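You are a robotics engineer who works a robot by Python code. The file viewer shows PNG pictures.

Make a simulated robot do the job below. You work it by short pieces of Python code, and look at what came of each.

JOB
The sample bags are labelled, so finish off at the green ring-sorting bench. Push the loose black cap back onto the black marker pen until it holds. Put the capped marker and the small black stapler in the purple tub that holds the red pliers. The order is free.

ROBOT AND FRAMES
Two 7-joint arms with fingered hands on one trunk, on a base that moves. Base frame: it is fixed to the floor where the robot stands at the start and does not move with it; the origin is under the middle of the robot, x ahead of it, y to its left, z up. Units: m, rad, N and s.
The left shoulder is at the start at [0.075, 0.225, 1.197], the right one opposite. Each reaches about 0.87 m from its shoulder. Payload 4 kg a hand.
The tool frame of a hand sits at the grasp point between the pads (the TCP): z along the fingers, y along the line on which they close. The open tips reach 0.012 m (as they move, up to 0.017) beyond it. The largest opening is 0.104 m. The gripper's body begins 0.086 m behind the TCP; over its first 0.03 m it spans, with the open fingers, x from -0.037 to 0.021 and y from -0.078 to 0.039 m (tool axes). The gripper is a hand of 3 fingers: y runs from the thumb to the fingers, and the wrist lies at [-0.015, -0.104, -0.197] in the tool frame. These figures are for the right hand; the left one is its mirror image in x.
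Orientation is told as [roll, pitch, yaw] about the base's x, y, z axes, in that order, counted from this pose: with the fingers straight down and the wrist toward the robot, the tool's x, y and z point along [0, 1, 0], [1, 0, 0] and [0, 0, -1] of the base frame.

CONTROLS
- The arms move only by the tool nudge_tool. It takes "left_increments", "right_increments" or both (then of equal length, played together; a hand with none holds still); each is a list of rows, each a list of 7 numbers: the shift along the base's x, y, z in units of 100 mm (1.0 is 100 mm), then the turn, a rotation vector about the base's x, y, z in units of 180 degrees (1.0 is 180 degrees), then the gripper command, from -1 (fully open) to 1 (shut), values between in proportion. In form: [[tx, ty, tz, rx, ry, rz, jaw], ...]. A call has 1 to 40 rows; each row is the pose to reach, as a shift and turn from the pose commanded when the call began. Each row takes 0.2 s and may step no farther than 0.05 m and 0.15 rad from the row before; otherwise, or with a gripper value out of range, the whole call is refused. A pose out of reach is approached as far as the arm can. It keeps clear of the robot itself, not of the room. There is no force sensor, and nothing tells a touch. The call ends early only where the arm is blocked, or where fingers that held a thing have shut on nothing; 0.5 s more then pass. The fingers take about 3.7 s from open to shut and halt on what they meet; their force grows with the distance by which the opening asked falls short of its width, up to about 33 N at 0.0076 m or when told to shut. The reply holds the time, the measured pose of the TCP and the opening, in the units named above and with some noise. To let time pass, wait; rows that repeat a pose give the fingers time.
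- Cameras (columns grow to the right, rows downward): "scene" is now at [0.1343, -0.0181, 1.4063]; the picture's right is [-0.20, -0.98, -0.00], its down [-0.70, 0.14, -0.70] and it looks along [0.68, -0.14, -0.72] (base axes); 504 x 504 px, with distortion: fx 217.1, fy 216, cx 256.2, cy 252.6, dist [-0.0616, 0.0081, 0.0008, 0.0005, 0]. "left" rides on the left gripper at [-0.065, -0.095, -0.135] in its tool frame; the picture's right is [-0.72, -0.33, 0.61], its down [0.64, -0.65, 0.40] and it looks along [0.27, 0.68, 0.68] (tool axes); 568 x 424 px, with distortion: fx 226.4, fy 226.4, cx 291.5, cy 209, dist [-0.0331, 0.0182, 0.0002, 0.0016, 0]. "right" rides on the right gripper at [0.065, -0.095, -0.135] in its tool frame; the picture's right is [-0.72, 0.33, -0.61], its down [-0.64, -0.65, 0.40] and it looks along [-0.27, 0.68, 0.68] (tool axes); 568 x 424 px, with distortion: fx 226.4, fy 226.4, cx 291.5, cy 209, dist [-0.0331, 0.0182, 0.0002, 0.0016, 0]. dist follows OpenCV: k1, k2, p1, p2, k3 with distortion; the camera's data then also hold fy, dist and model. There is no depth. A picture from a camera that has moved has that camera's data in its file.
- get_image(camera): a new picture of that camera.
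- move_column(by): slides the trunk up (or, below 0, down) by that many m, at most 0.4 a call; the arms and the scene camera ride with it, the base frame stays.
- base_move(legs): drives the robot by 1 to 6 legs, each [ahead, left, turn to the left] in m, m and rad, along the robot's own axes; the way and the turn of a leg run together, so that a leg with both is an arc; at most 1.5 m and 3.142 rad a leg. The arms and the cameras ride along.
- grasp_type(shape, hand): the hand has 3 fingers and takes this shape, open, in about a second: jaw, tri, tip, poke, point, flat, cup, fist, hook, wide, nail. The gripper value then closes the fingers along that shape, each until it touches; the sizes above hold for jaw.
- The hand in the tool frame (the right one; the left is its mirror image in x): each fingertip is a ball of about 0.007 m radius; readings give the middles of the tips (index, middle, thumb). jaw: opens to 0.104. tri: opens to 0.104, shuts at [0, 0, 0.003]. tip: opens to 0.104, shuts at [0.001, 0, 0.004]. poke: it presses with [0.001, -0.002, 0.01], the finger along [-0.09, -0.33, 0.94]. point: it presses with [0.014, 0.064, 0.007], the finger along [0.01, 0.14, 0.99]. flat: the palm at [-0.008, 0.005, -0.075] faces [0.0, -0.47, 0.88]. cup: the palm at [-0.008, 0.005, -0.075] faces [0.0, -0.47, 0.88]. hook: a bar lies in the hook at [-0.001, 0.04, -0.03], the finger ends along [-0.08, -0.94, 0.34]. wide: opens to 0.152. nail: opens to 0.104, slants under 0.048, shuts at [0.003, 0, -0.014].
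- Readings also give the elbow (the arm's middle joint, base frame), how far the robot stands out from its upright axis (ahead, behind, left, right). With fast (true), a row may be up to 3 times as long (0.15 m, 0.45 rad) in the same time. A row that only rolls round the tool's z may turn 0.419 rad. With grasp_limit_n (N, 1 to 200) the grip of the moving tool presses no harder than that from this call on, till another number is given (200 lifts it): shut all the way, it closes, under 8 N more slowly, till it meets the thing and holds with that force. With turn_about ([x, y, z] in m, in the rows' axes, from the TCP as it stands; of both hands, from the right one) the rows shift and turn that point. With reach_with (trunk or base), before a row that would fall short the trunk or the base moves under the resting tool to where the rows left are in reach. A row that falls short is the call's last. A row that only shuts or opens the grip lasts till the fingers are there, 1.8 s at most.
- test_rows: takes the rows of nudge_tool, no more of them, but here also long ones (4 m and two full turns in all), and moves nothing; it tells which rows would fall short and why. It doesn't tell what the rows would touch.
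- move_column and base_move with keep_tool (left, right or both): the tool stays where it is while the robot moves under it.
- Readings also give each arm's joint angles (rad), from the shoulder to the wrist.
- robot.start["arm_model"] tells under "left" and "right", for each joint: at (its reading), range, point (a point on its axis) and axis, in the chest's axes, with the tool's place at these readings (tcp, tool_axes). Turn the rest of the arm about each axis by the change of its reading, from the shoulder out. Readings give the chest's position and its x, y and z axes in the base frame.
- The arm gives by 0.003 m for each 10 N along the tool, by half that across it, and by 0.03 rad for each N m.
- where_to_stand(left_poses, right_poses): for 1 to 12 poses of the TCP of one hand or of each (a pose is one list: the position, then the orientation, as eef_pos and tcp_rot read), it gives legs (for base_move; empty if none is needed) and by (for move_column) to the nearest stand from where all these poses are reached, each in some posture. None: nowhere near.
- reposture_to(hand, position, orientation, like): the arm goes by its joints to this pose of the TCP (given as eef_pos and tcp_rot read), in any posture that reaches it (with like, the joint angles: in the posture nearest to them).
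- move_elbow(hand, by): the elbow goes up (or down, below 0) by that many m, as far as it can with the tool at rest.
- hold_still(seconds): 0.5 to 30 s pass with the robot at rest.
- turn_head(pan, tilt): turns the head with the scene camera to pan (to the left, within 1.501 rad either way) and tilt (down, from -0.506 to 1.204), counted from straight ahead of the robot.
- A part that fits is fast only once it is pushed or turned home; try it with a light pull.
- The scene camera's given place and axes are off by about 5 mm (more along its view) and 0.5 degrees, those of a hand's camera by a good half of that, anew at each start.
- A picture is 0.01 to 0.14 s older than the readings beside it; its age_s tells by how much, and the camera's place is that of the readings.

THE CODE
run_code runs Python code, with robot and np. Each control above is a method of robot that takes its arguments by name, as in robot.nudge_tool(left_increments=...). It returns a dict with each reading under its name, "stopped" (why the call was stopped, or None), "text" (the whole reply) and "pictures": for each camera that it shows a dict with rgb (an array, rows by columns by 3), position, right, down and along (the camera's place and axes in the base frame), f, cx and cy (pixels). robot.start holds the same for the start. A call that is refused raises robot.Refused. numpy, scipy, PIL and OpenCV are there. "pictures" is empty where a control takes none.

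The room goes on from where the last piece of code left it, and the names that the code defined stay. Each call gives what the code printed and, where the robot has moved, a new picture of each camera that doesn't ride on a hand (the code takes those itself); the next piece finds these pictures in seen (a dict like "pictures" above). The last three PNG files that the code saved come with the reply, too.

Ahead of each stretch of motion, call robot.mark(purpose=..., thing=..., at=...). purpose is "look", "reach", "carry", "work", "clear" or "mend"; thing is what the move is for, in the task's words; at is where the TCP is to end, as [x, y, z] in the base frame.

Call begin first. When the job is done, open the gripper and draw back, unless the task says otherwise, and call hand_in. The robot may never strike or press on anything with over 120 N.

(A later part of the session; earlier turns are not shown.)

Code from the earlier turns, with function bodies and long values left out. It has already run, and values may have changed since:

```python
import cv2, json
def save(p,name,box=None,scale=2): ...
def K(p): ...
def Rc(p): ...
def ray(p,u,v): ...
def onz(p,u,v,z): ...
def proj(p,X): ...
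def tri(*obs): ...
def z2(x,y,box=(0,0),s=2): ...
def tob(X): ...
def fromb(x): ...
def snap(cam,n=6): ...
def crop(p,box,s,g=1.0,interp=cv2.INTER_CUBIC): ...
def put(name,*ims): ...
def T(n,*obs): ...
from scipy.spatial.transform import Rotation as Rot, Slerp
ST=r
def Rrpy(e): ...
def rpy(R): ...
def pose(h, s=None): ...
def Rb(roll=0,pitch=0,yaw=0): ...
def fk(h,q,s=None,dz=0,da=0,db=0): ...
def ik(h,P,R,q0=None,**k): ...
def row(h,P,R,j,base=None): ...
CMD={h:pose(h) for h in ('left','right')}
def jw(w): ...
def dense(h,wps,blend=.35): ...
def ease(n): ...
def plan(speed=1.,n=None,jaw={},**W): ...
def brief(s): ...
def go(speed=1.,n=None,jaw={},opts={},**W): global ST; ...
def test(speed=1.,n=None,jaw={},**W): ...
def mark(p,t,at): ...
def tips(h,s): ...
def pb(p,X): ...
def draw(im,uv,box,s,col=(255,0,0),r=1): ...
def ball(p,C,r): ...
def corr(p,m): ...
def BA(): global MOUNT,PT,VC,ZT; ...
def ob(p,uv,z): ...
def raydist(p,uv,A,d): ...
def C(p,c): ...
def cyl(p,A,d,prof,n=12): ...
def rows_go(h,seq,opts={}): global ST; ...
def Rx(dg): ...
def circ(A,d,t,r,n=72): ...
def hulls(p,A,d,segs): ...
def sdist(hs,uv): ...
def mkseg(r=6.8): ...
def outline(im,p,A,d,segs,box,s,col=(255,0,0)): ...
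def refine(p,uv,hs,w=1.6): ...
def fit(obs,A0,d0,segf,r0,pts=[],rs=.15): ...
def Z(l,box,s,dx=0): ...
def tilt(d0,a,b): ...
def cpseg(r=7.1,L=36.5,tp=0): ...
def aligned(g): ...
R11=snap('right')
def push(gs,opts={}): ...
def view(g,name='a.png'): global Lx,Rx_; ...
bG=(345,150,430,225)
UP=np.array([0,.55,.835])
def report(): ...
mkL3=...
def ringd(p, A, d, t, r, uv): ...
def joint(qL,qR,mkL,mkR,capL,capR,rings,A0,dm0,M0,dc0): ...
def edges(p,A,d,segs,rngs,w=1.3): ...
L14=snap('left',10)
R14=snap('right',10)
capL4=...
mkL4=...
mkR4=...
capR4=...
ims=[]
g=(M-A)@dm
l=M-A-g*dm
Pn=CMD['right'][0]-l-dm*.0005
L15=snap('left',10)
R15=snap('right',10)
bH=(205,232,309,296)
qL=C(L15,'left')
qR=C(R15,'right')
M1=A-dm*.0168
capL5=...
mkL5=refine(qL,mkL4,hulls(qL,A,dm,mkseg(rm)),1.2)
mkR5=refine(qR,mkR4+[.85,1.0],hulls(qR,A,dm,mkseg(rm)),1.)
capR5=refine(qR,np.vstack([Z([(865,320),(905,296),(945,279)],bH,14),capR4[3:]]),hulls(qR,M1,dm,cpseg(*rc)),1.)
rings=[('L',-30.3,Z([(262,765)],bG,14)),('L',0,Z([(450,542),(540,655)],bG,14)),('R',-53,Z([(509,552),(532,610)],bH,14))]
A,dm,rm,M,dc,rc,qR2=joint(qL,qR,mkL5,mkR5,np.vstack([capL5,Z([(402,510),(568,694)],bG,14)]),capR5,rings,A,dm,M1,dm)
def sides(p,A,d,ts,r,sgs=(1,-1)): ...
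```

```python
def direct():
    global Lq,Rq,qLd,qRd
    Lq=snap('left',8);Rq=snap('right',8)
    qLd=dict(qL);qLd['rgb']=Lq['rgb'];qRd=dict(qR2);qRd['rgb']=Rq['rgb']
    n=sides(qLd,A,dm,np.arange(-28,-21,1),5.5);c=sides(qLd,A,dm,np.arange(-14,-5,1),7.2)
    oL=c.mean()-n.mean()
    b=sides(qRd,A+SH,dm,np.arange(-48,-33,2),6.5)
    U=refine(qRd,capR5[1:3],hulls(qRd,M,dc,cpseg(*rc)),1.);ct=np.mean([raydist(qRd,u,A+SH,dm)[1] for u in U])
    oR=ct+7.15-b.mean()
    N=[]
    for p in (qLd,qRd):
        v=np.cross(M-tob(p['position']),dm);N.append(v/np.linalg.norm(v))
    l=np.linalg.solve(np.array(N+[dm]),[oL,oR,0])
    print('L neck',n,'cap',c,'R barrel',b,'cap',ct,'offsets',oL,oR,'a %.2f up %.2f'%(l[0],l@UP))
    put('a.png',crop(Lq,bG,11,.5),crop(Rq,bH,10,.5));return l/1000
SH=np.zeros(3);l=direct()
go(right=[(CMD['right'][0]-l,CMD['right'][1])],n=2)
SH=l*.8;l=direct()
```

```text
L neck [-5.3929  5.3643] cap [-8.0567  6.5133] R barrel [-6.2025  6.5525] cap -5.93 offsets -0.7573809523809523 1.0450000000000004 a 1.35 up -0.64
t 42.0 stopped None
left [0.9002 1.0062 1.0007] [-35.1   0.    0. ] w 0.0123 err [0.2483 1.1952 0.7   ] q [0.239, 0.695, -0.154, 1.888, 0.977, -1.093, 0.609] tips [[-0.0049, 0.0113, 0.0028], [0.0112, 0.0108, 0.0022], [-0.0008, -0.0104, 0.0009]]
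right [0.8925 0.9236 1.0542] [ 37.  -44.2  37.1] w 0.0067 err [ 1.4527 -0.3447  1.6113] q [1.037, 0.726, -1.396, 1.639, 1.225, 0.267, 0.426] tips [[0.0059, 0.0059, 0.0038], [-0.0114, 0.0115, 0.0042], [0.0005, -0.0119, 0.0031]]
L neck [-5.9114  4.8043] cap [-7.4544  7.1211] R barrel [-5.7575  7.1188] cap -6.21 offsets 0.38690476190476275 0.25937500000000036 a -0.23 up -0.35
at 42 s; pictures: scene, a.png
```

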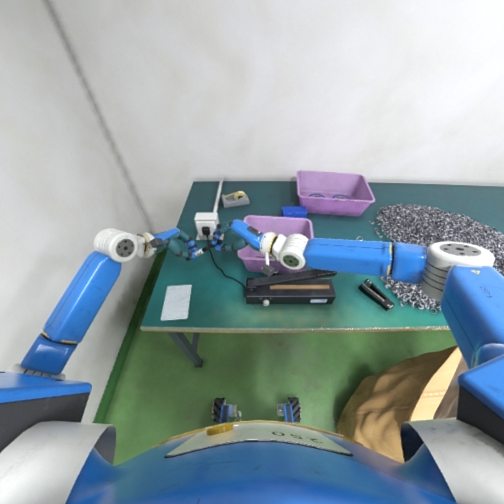

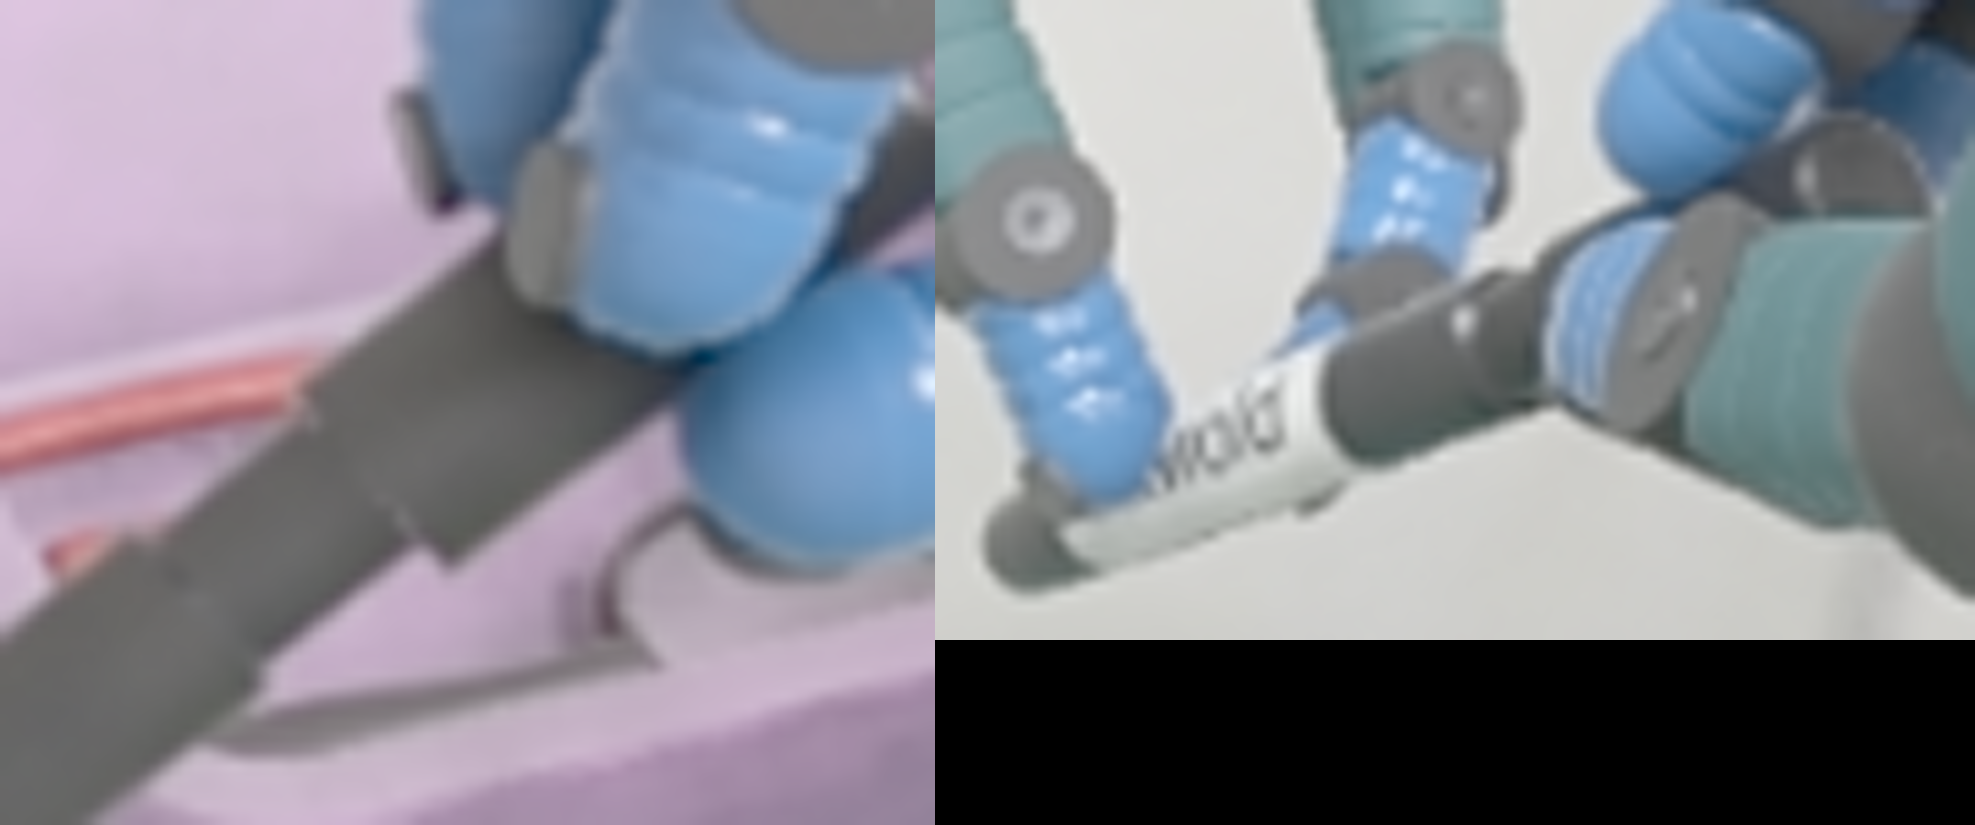

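```python
Rz=CMD['right'][1];dpush=(dm+dc)/np.linalg.norm(dm+dc);Pz=CMD['right'][0]-l*.6+dpush*.0175
def push(gs,opts={}): rows_go('right',[(Pz+dpush*g/1000,Rz,1) for g in gs],opts)
mark('work','push the cap onto the marker',Pz-dpush*.034)
push([-18.5,-19.5,-20.5,-21.5])
def look2():
    global Lq,Rq
    Lq=snap('left');Rq=snap('right');put('a.png',crop(Lq,(325,150,425,240),10,.5),crop(Rq,(205,228,315,300),9,.5))
look2()
```

```text
t 43.0 stopped None
left [0.9013 1.0075 0.9994] [-35.1   0.   -0.1] w 0.0123 err [ 1.2932  2.479  -0.6   ] q [0.237, 0.695, -0.152, 1.887, 0.977, -1.093, 0.609] tips [[-0.0049, 0.0113, 0.0028], [0.0112, 0.0108, 0.0022], [-0.0008, -0.0104, 0.0009]]
right [0.8941 0.9271 1.0524] [ 37.  -44.2  37.1] w 0.0067 err [ 2.8496 -0.1758  1.9394] q [1.033, 0.717, -1.393, 1.634, 1.225, 0.264, 0.421] tips [[0.0059, 0.0059, 0.0038], [-0.0114, 0.0115, 0.0042], [0.0005, -0.0119, 0.0031]]
at 43 s; pictures: scene, a.png
```

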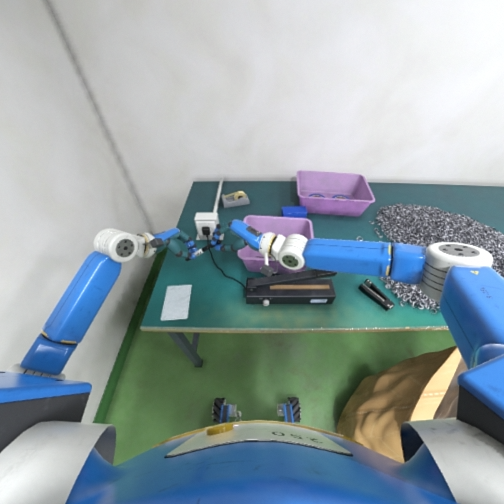

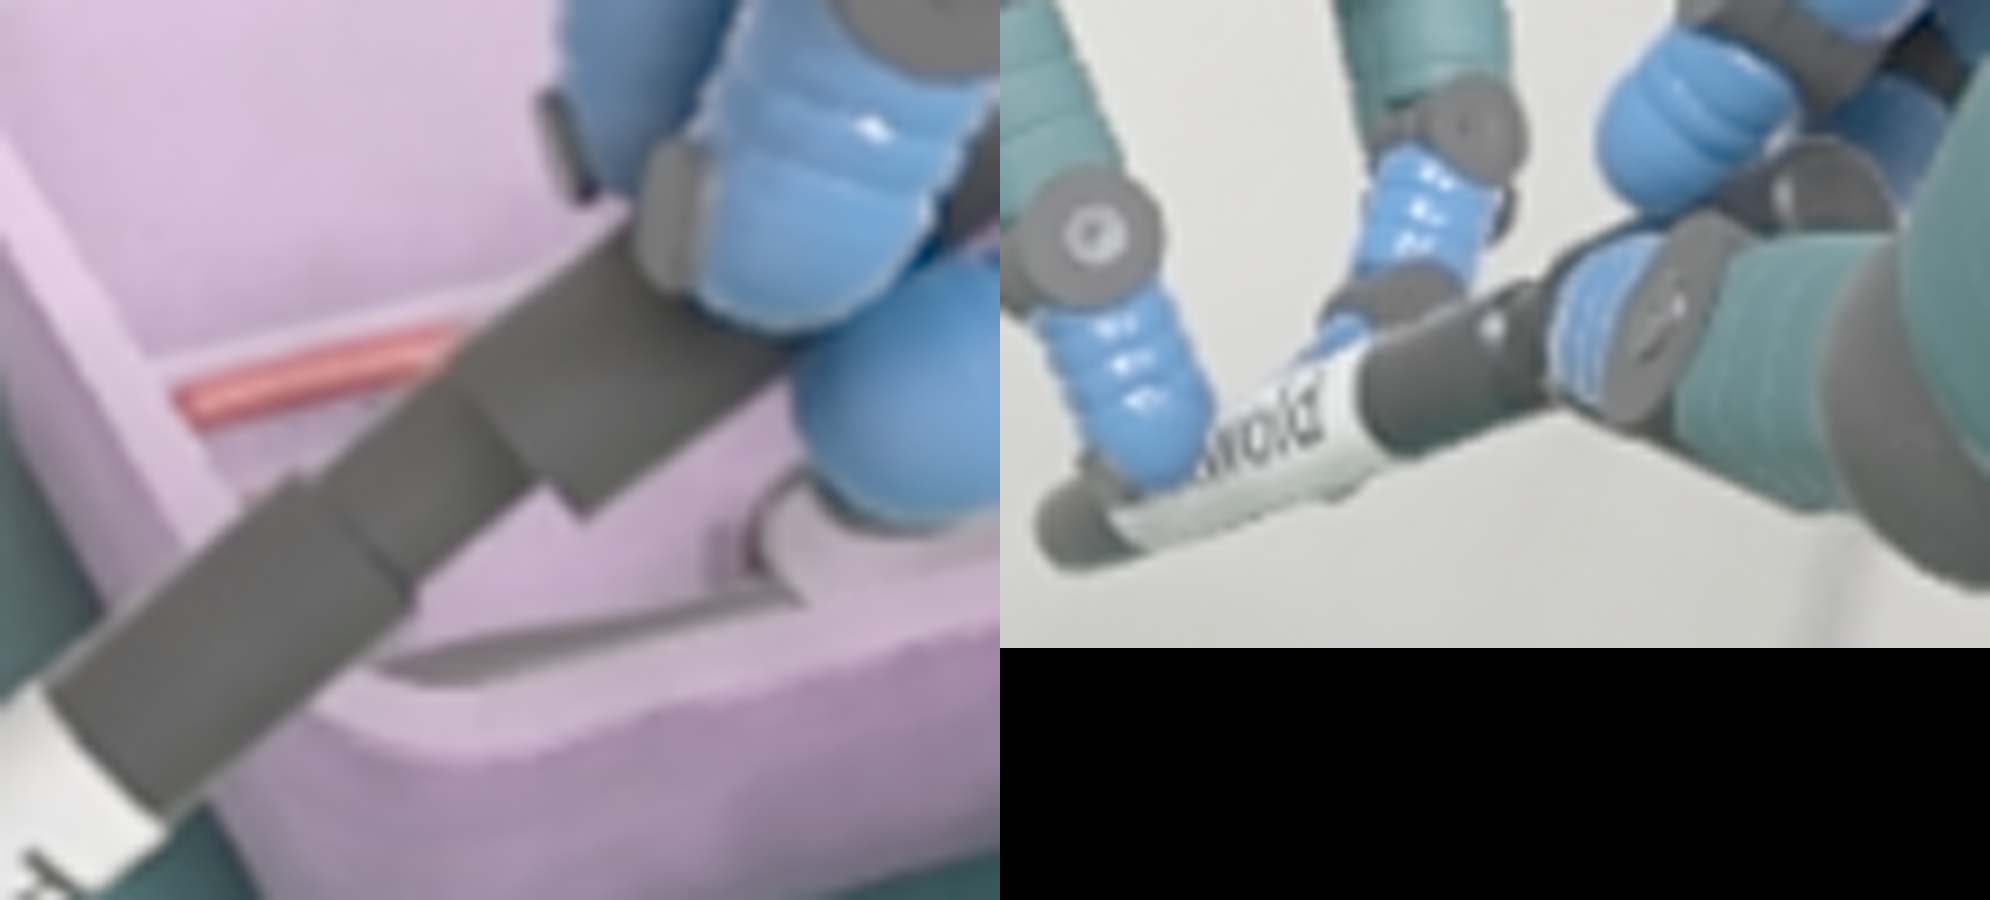

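```python
S16=ST;L16=Lq;R16=Rq;Lprev=dict(qLd);Rprev=dict(qRd)
qq=dict(qL);qq['rgb']=L16['rgb']
v=np.cross(M-tob(qL['position']),dm);v/=np.linalg.norm(v)
for nm,p,sh in(('prev',Lprev,-.0005),('now',qq,-.0015)):
    print(nm,'neck',sides(p,A+v*sh,dm,np.arange(-28,-22,1),5.4).mean()+sh*1000,'barrel',sides(p,A+v*sh,dm,np.arange(-50,-40,1),6.5).mean()+sh*1000,'label',sides(p,A+v*sh/2,dm,np.arange(-78,-68,1),6.7).mean()+sh*500,'cap',sides(p,A,dm,np.arange(-16,-12,1),7.2).mean(),sides(p,A,dm,np.arange(-9,-5,1),7.2).mean())
bb=(255,150,440,285)
a=crop(Lprev,bb,5,.6);b=crop(L16,bb,5,.6)
put('a.png',a,b);put('b.png',np.dstack([a.mean(2),b.mean(2),b.mean(2)]).astype(np.uint8))
```

```text
prev neck -0.5583333333333336 barrel -0.4724999999999997 label -0.5185000000000004 cap -0.21999999999999975 -0.10625000000000018
now neck -2.4333333333333336 barrel -1.8450000000000002 label -0.9409999999999998 cap -0.9837499999999997 -0.7012499999999995
at 43 s; pictures: a.png, b.png
```

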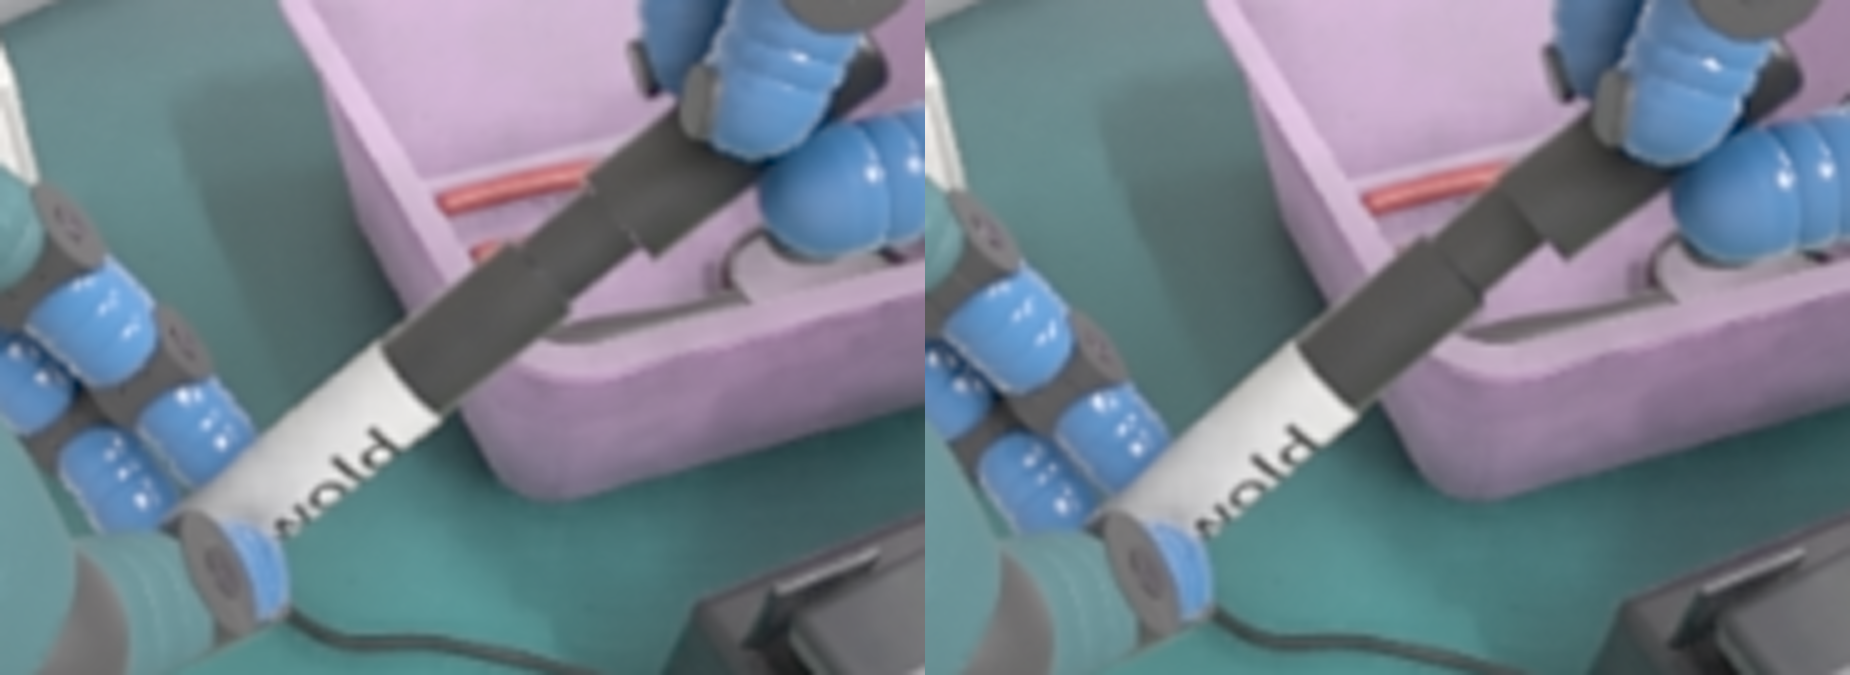

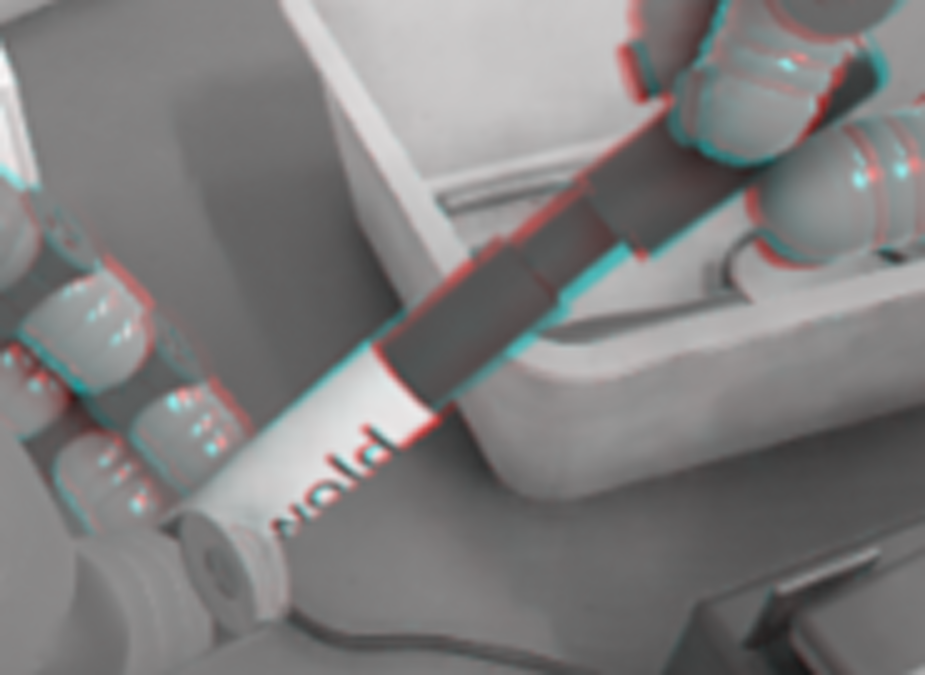

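```python
def autofit(Li,Ri,A,dm,M,dc,it=2,show=True):
    ql=C(Li,'left');qr0=C(Ri,'right')
    return ql,qr0
qL=C(L16,'left');qR=C(R16,'right');Pl,Rl=pose('left');Pr,Rr=pose('right')
put('a.png',crop(L16,bG,14,.5));put('b.png',crop(R16,bH,14,.5))
```

```text
at 43 s; pictures: a.png, b.png
```

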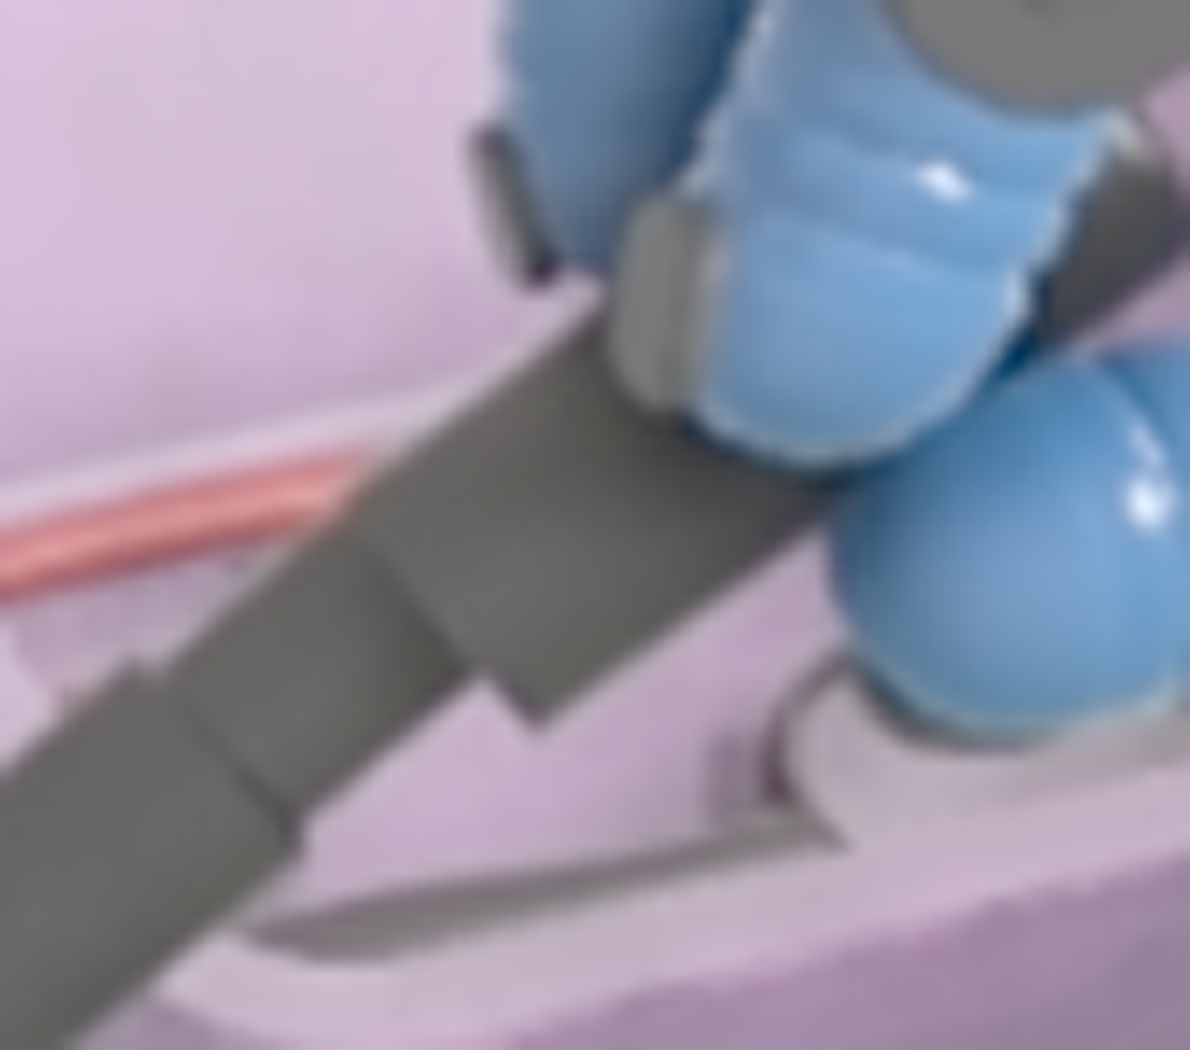

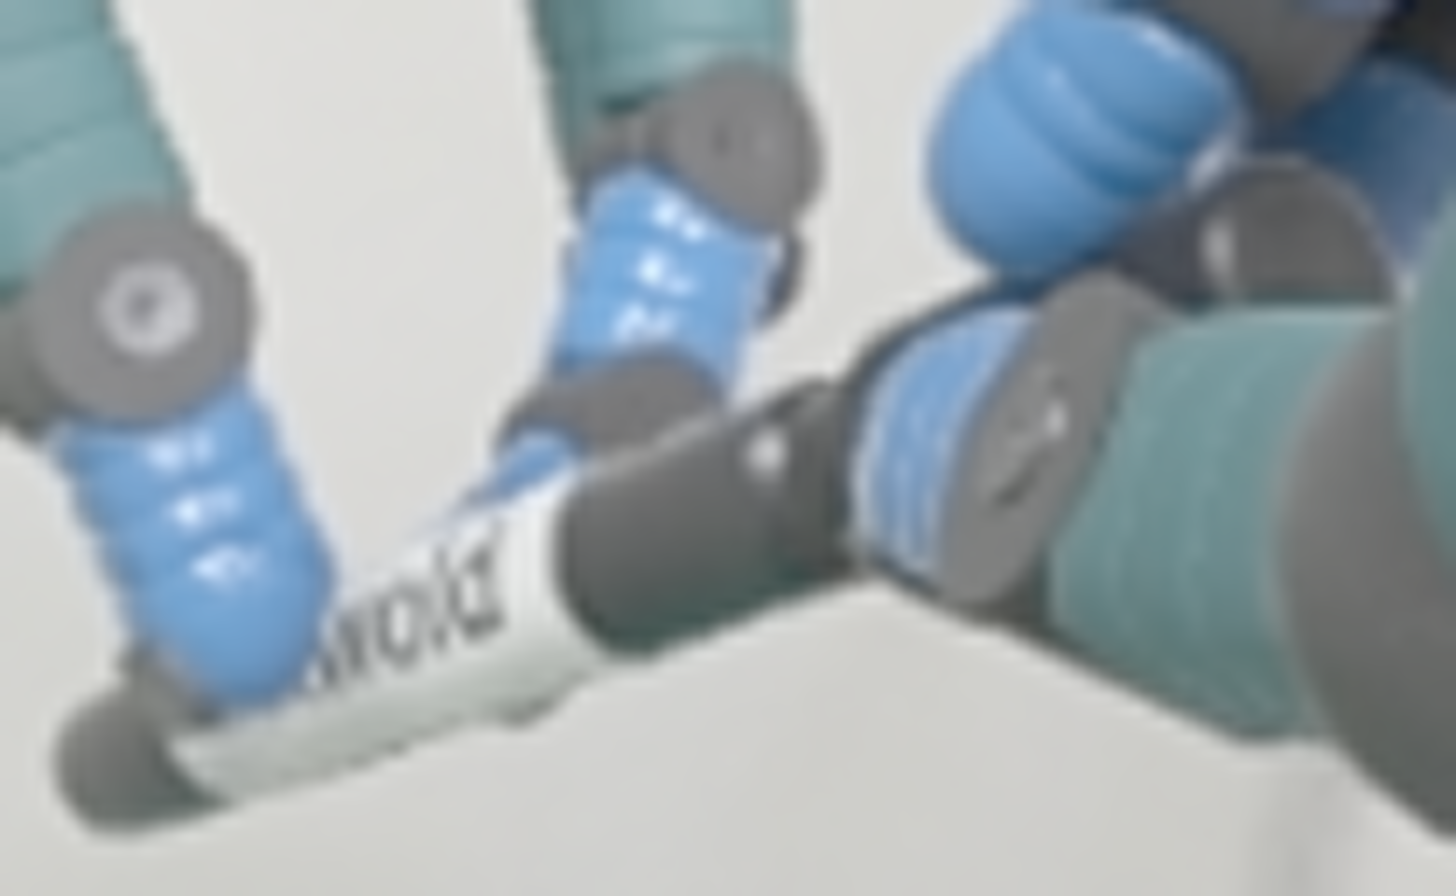

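```python
A0=A+v*-.003;dm0=dm-v*.03;dm0/=np.linalg.norm(dm0);M1=A-dm*.0195-v*.001
capL6=refine(qL,Z([(560,335),(500,382),(440,428),(380,478),(590,686),(660,633),(730,581),(790,537),(1090,308),(1140,268)],bG,14),hulls(qL,M1,dm,cpseg(*rc)),1.2)
mkL6=refine(qL,np.vstack([Z([(300,552),(240,605),(190,652),(90,690),(20,755),(450,702),(400,745),(340,795),(260,890),(180,957),(100,1025),(132,655),(305,850)],bG,14),Z([(1270-925,362),(1210-925,415),(1160-925,458),(1330-925,440),(1270-925,490)],bb,5)]),hulls(qL,A0,dm0,mkseg(rm)),1.2)
mkR6=refine(qR,Z([(53,765),(75,818),(125,838),(185,823),(690,643),(750,618),(810,596),(850,578),(640,446),(710,414),(480,512),(410,542),(770,392),(815,378)],bH,14),hulls(qR,A0,dm0,mkseg(rm)),1.)
capR6=refine(qR,Z([(855,358),(880,328),(925,303),(965,287),(1190,185),(1325,172),(1365,210),(1392,262)],bH,14),hulls(qR,M1,dm,cpseg(*rc)),1.)
rings=[('L',-30.3,Z([(200,730),(270,800)],bG,14)),('L',0,Z([(385,572),(440,635)],bG,14)),('R',-53,Z([(555,565),(580,625)],bH,14))]
PREV=(A,dm,M,dc)
A,dm,rm,M,dc,rc,qR2=joint(qL,qR,mkL6,mkR6,np.vstack([capL6,Z([(515,708)],bG,14)]),capR6,rings,A0,dm0,M1,dm);report()
ims=[]
for p,b,s in((qL,bG,11),(qR2,bH,10)):
    im=crop(p,b,s,.55);outline(im,p,A,dm,mkseg(rm),b,s);outline(im,p,M,dc,cpseg(*rc),b,s,(255,255,0));ims.append(im)
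put('a.png',*ims)
```

```text
rms 0.27614944241103995 cam [ 1.6219 -0.8566 -0.2893 -0.0386 -0.004  -0.0386 -0.0102]
marker in tool [-0.0932  0.002   0.0046] [-0.9999  0.0154 -0.0046] 6.656464550694188 cap in tool [-0.0057  0.0011  0.0222] [-0.0204  0.0225 -0.9995] [ 7.3316 35.4272  0.1683]
gap -18.8 lateral a -1.64 up -0.53  tilt a -3.8 up 0.0
at 43 s; pictures: a.png
```

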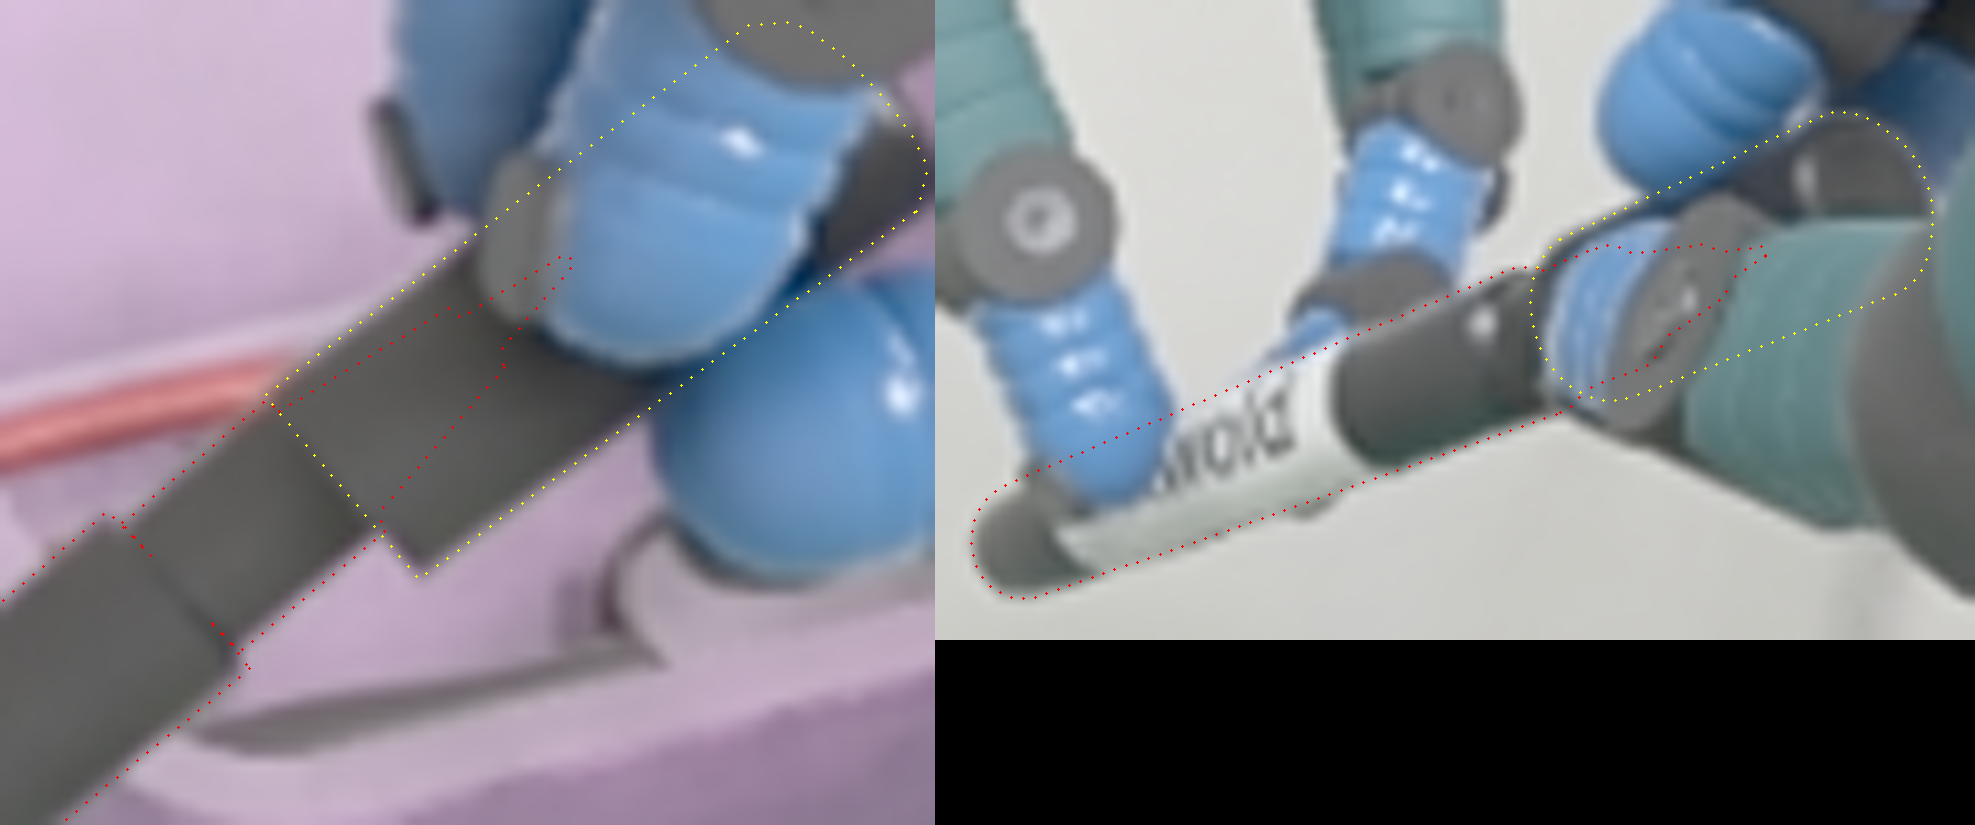

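```python
lat=np.array([1.,0,0])*.0028+UP*.0008
Pn=CMD['right'][0].copy()
rows_go('right',[(Pn+lat*s,Rz,1) for s in (.25,.5,.75,1.)])
Pz=Pz+lat
S17=ST;L17=snap('left');R17=snap('right')
put('a.png',crop(L17,bG,14,.5));put('b.png',crop(R17,bH,14,.5))
```

```text
t 44.3 stopped None
left [0.9014 1.0072 0.9996] [-35.1   0.1   0.2] w 0.0122 err [ 1.424  2.209 -0.4  ] q [0.239, 0.695, -0.152, 1.887, 0.977, -1.093, 0.611] tips [[-0.0049, 0.0113, 0.0028], [0.0112, 0.0108, 0.0022], [-0.0008, -0.0104, 0.0009]]
right [0.8964 0.9288 1.0515] [ 37.  -44.1  37.1] w 0.0067 err [2.3517 1.0546 0.3714] q [1.045, 0.712, -1.403, 1.621, 1.22, 0.272, 0.436] tips [[0.0059, 0.0059, 0.0038], [-0.0127, 0.0113, 0.0031], [-0.0002, -0.0093, 0.0021]]
at 44 s; pictures: scene, a.png, b.png
```

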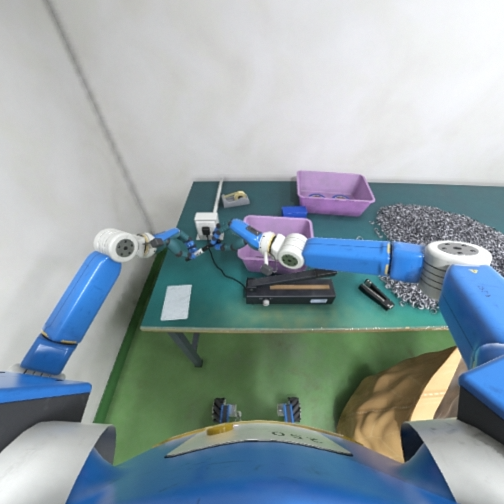

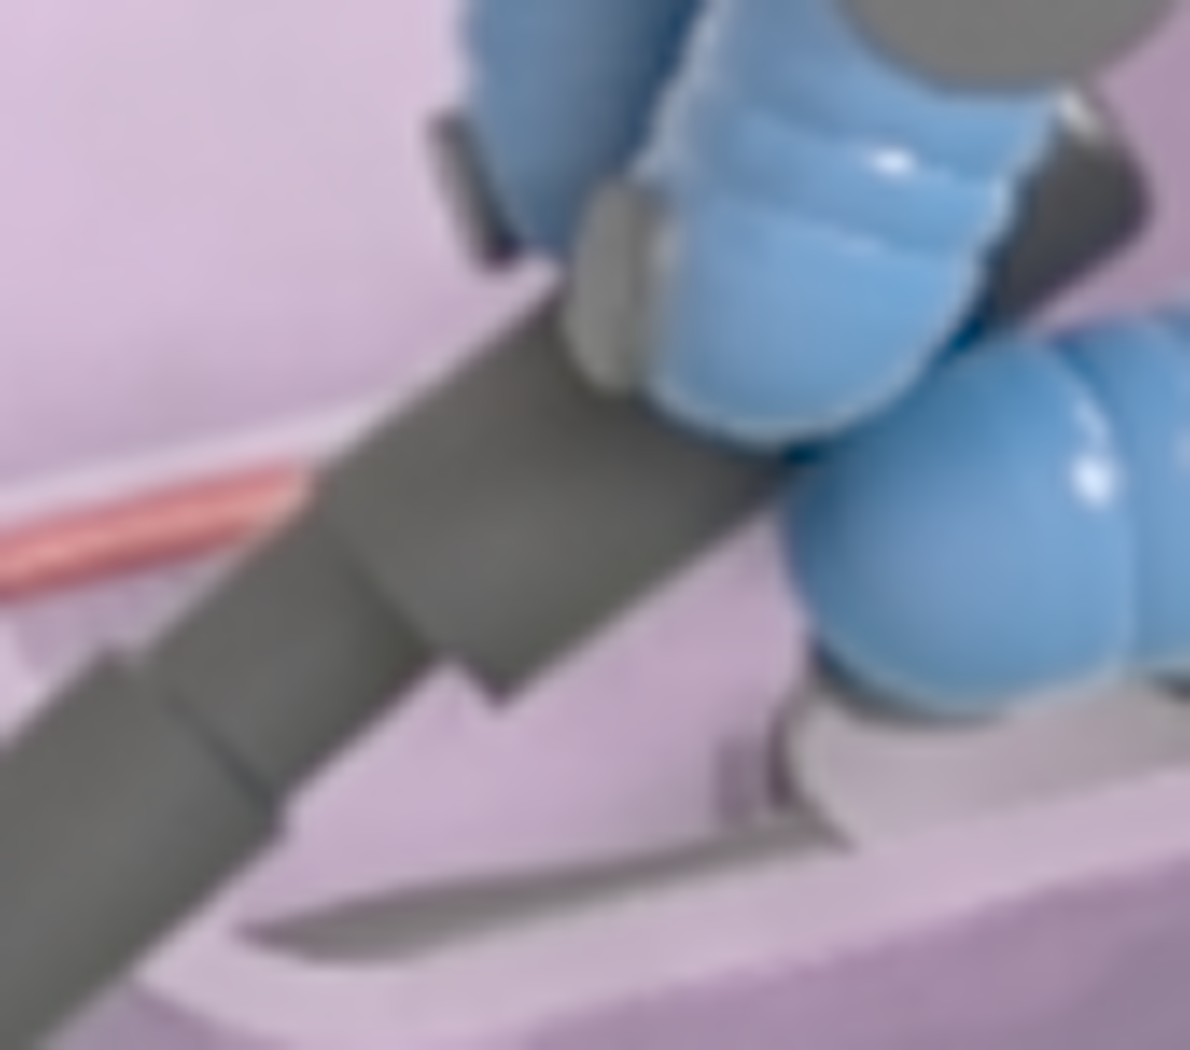

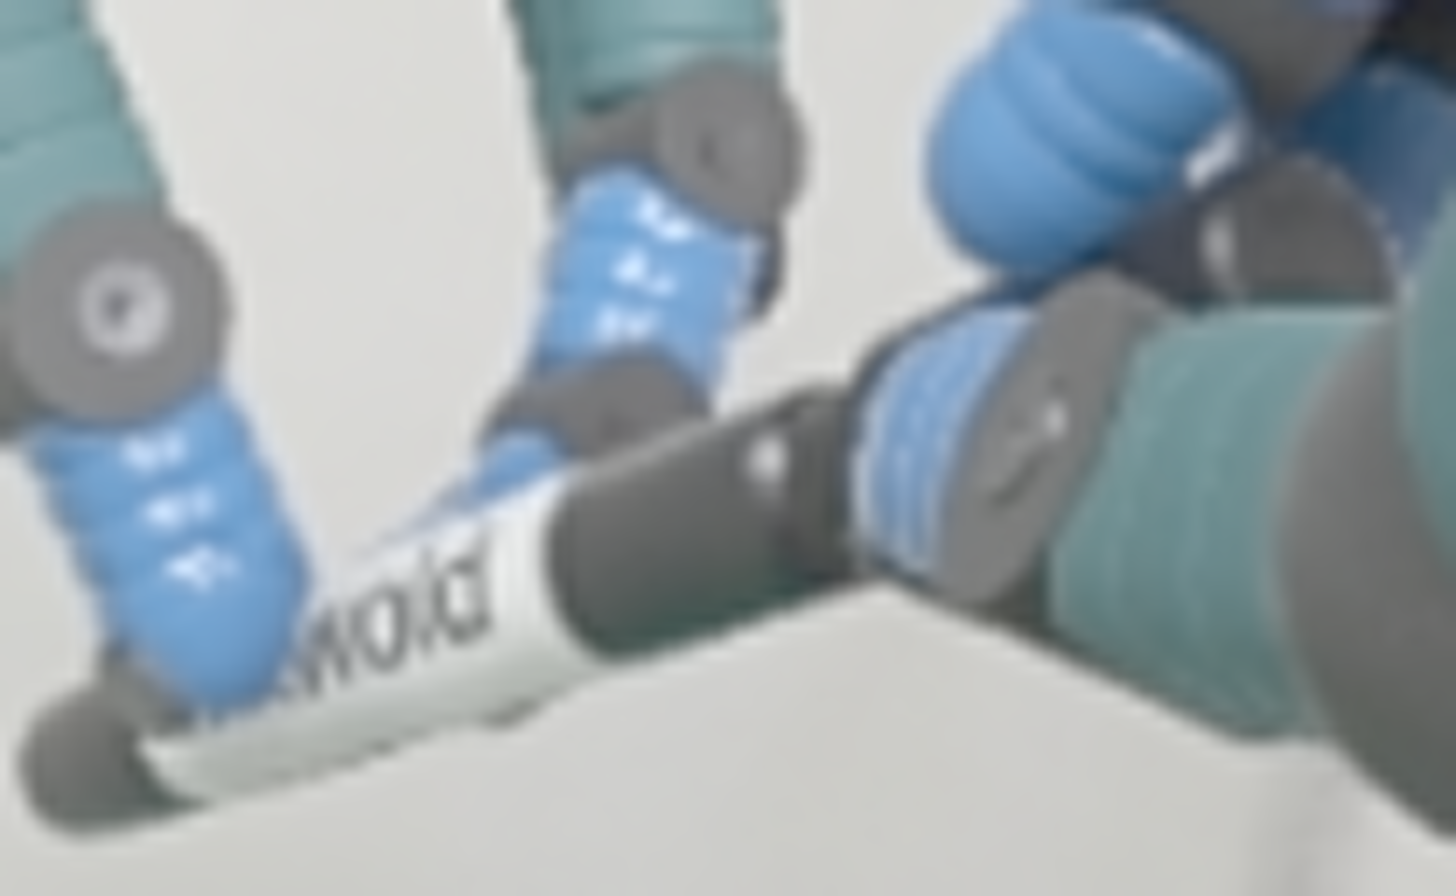

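```python
Mn=M+lat;P0_,R0_=CMD['right']
kd=-(np.array([1.,0,0])+UP*.15);kd-=(kd@dc)*dc;kd/=np.linalg.norm(kd);axk=np.cross(dc,kd)
def rock(dg,sh=np.zeros(3)):
    Q=Rot.from_rotvec(axk*np.radians(dg)).as_matrix();return (Mn+Q@(P0_-Mn)+sh,Q@R0_,1)
rows_go('right',[rock(5*s,-kd*.0007*s) for s in (.2,.4,.6,.8,1.)])
S18=ST;L18=snap('left');R18=snap('right');bH=(198,232,302,296)
put('a.png',crop(L18,bG,14,.5));put('b.png',crop(R18,bH,14,.5))
```

```text
t 45.9 stopped None
left [0.9012 1.0071 0.9997] [-34.9   0.    0.1] w 0.0122 err [ 1.244   2.1218 -0.3   ] q [0.239, 0.693, -0.154, 1.887, 0.977, -1.093, 0.609] tips [[-0.0049, 0.0113, 0.0028], [0.0112, 0.0108, 0.0022], [-0.0008, -0.0104, 0.0009]]
right [0.895  0.9285 1.0508] [ 35.4 -46.9  34.1] w 0.0073 err [1.9546 0.1728 0.3198] q [0.833, 0.658, -1.159, 1.667, 1.307, 0.129, 0.126] tips [[0.0059, 0.006, 0.0035], [-0.0106, 0.0124, 0.0036], [-0.0002, -0.0093, 0.0021]]
at 46 s; pictures: scene, a.png, b.png
```

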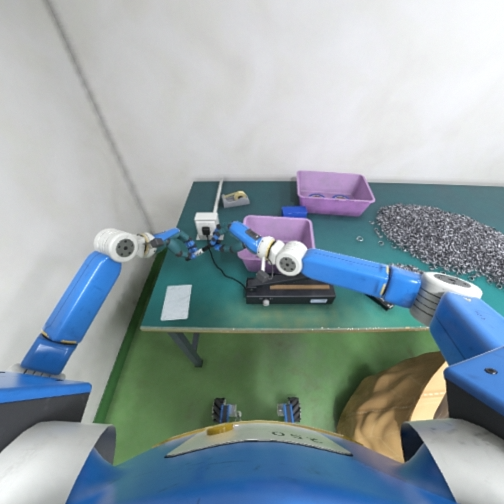

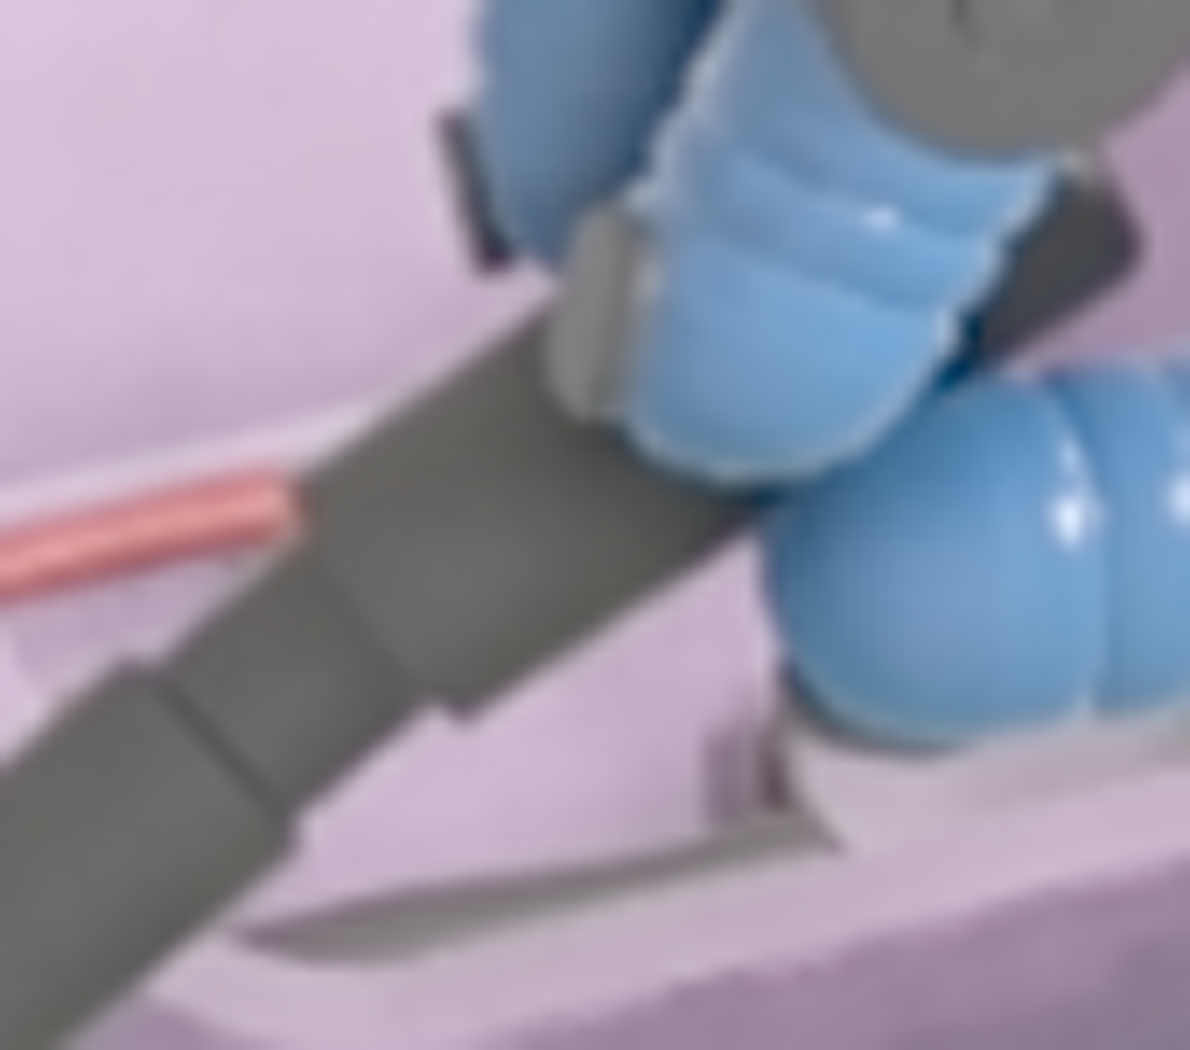

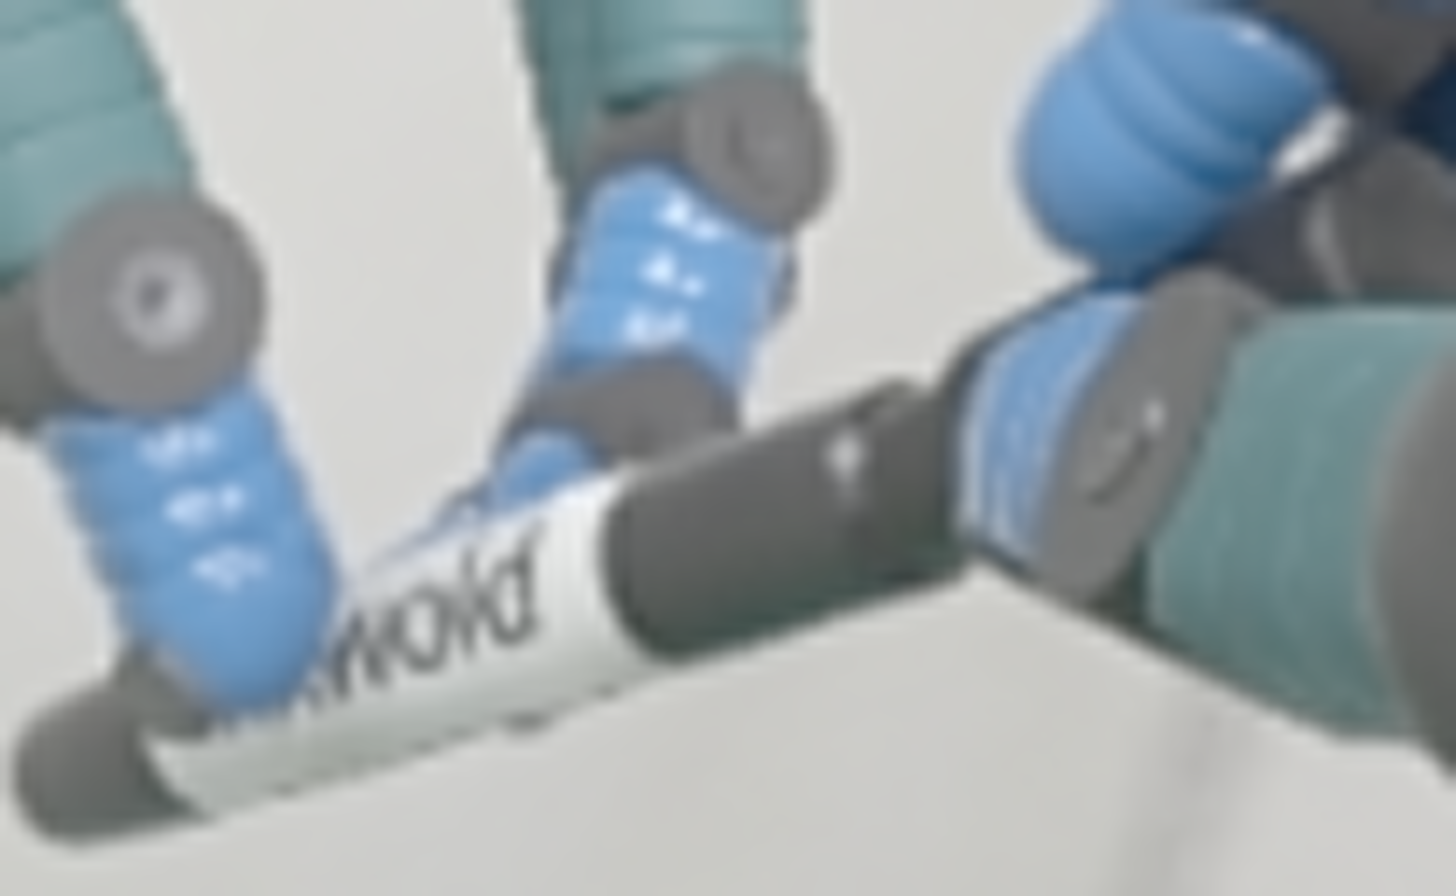

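```python
qL=C(L18,'left');qR=C(R18,'right');Pl,Rl=pose('left');Pr,Rr=pose('right')
dc0=Rot.from_rotvec(axk*np.radians(4)).apply(dc);M1=A-dm*.021
capL7=refine(qL,Z([(520,320),(460,360),(400,402),(340,444),(520,688),(590,640),(660,592),(720,550),(1030,343),(1090,300),(1142,250)],bG,14),hulls(qL,M1,dc0,cpseg(*rc)),1.2)
mkL7=refine(qL,np.vstack([Z([(270,572),(230,607),(190,642),(85,687),(20,747),(400,733),(370,760),(330,796),(260,882),(180,950),(100,1018),(127,651),(300,848)],bG,14),mkL6[-5:]]),hulls(qL,A,dm,mkseg(rm)),1.2)
mkR7=refine(qR,Z([(12,770),(35,823),(85,846),(160,832),(730,650),(800,628),(870,604),(930,586),(700,443),(790,412),(530,500),(440,530),(850,390),(900,379)],bH,14),hulls(qR,A,dm,mkseg(rm)),1.)
capR7=refine(qR,Z([(945,370),(970,340),(1020,305),(1065,282),(1300,172),(1330,157),(1430,165),(1465,210),(1490,262)],bH,14),hulls(qR,M1,dc0,cpseg(*rc)),1.)
rings=[('L',-30.3,Z([(200,725),(255,785)],bG,14)),('L',0,Z([(340,590),(395,670)],bG,14)),('R',-53,Z([(604,560),(630,628)],bH,14))]
A,dm,rm,M,dc,rc,qR2=joint(qL,qR,mkL7,mkR7,capL7,capR7,rings,A,dm,M1,dc0);report()
```

```text
rms 0.2638385764368489 cam [ 1.7534 -3.0299 -1.9373  0.0932 -0.1749  0.0096 -0.0458]
marker in tool [-0.0931  0.002   0.0034] [-0.9995  0.0311  0.006 ] 6.656760314279626 cap in tool [-0.0035  0.0024  0.0221] [-0.0048  0.0474 -0.9989] [ 7.2755 35.9221  0.2888]
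gap -20.5 lateral a 0.27 up 0.39  tilt a -9.7 up 2.0
at 46 s; pictures: none, as the robot has not moved
```

```python
P0_,R0_=CMD['right'];Mn=M.copy()
ax=np.cross(dc,dm);ang=np.degrees(np.arcsin(np.linalg.norm(ax)))*.9;axk=ax/np.linalg.norm(ax)
seq=[rock(ang*s,-dm*.0025*s) for s in (.15,.35,.55,.75,.9,1.)]+[rock(ang,-dm*g/1000) for g in (4,5.5,7,8.5)]
rows_go('right',seq)
Rz=CMD['right'][1];dpush=dm.copy();Pz=CMD['right'][0]+dpush*.029
look2()
```

```text
t 48.3 stopped None
left [0.9014 1.0072 0.9996] [-34.9   0.    0.1] w 0.0118 err [ 1.424  2.209 -0.4  ] q [0.239, 0.695, -0.154, 1.888, 0.977, -1.094, 0.611] tips [[-0.0049, 0.0113, 0.0028], [0.01, 0.0107, 0.0029], [-0.0008, -0.0104, 0.0009]]
right [0.898  0.9358 1.0461] [ 41.5 -44.1  36.8] w 0.0076 err [1.9615 1.8214 0.2869] q [1.129, 0.679, -1.527, 1.536, 1.131, 0.401, 0.639] tips [[0.0052, 0.0061, 0.0028], [-0.0106, 0.0124, 0.0036], [-0.0002, -0.0093, 0.0021]]
at 48 s; pictures: scene, a.png
```

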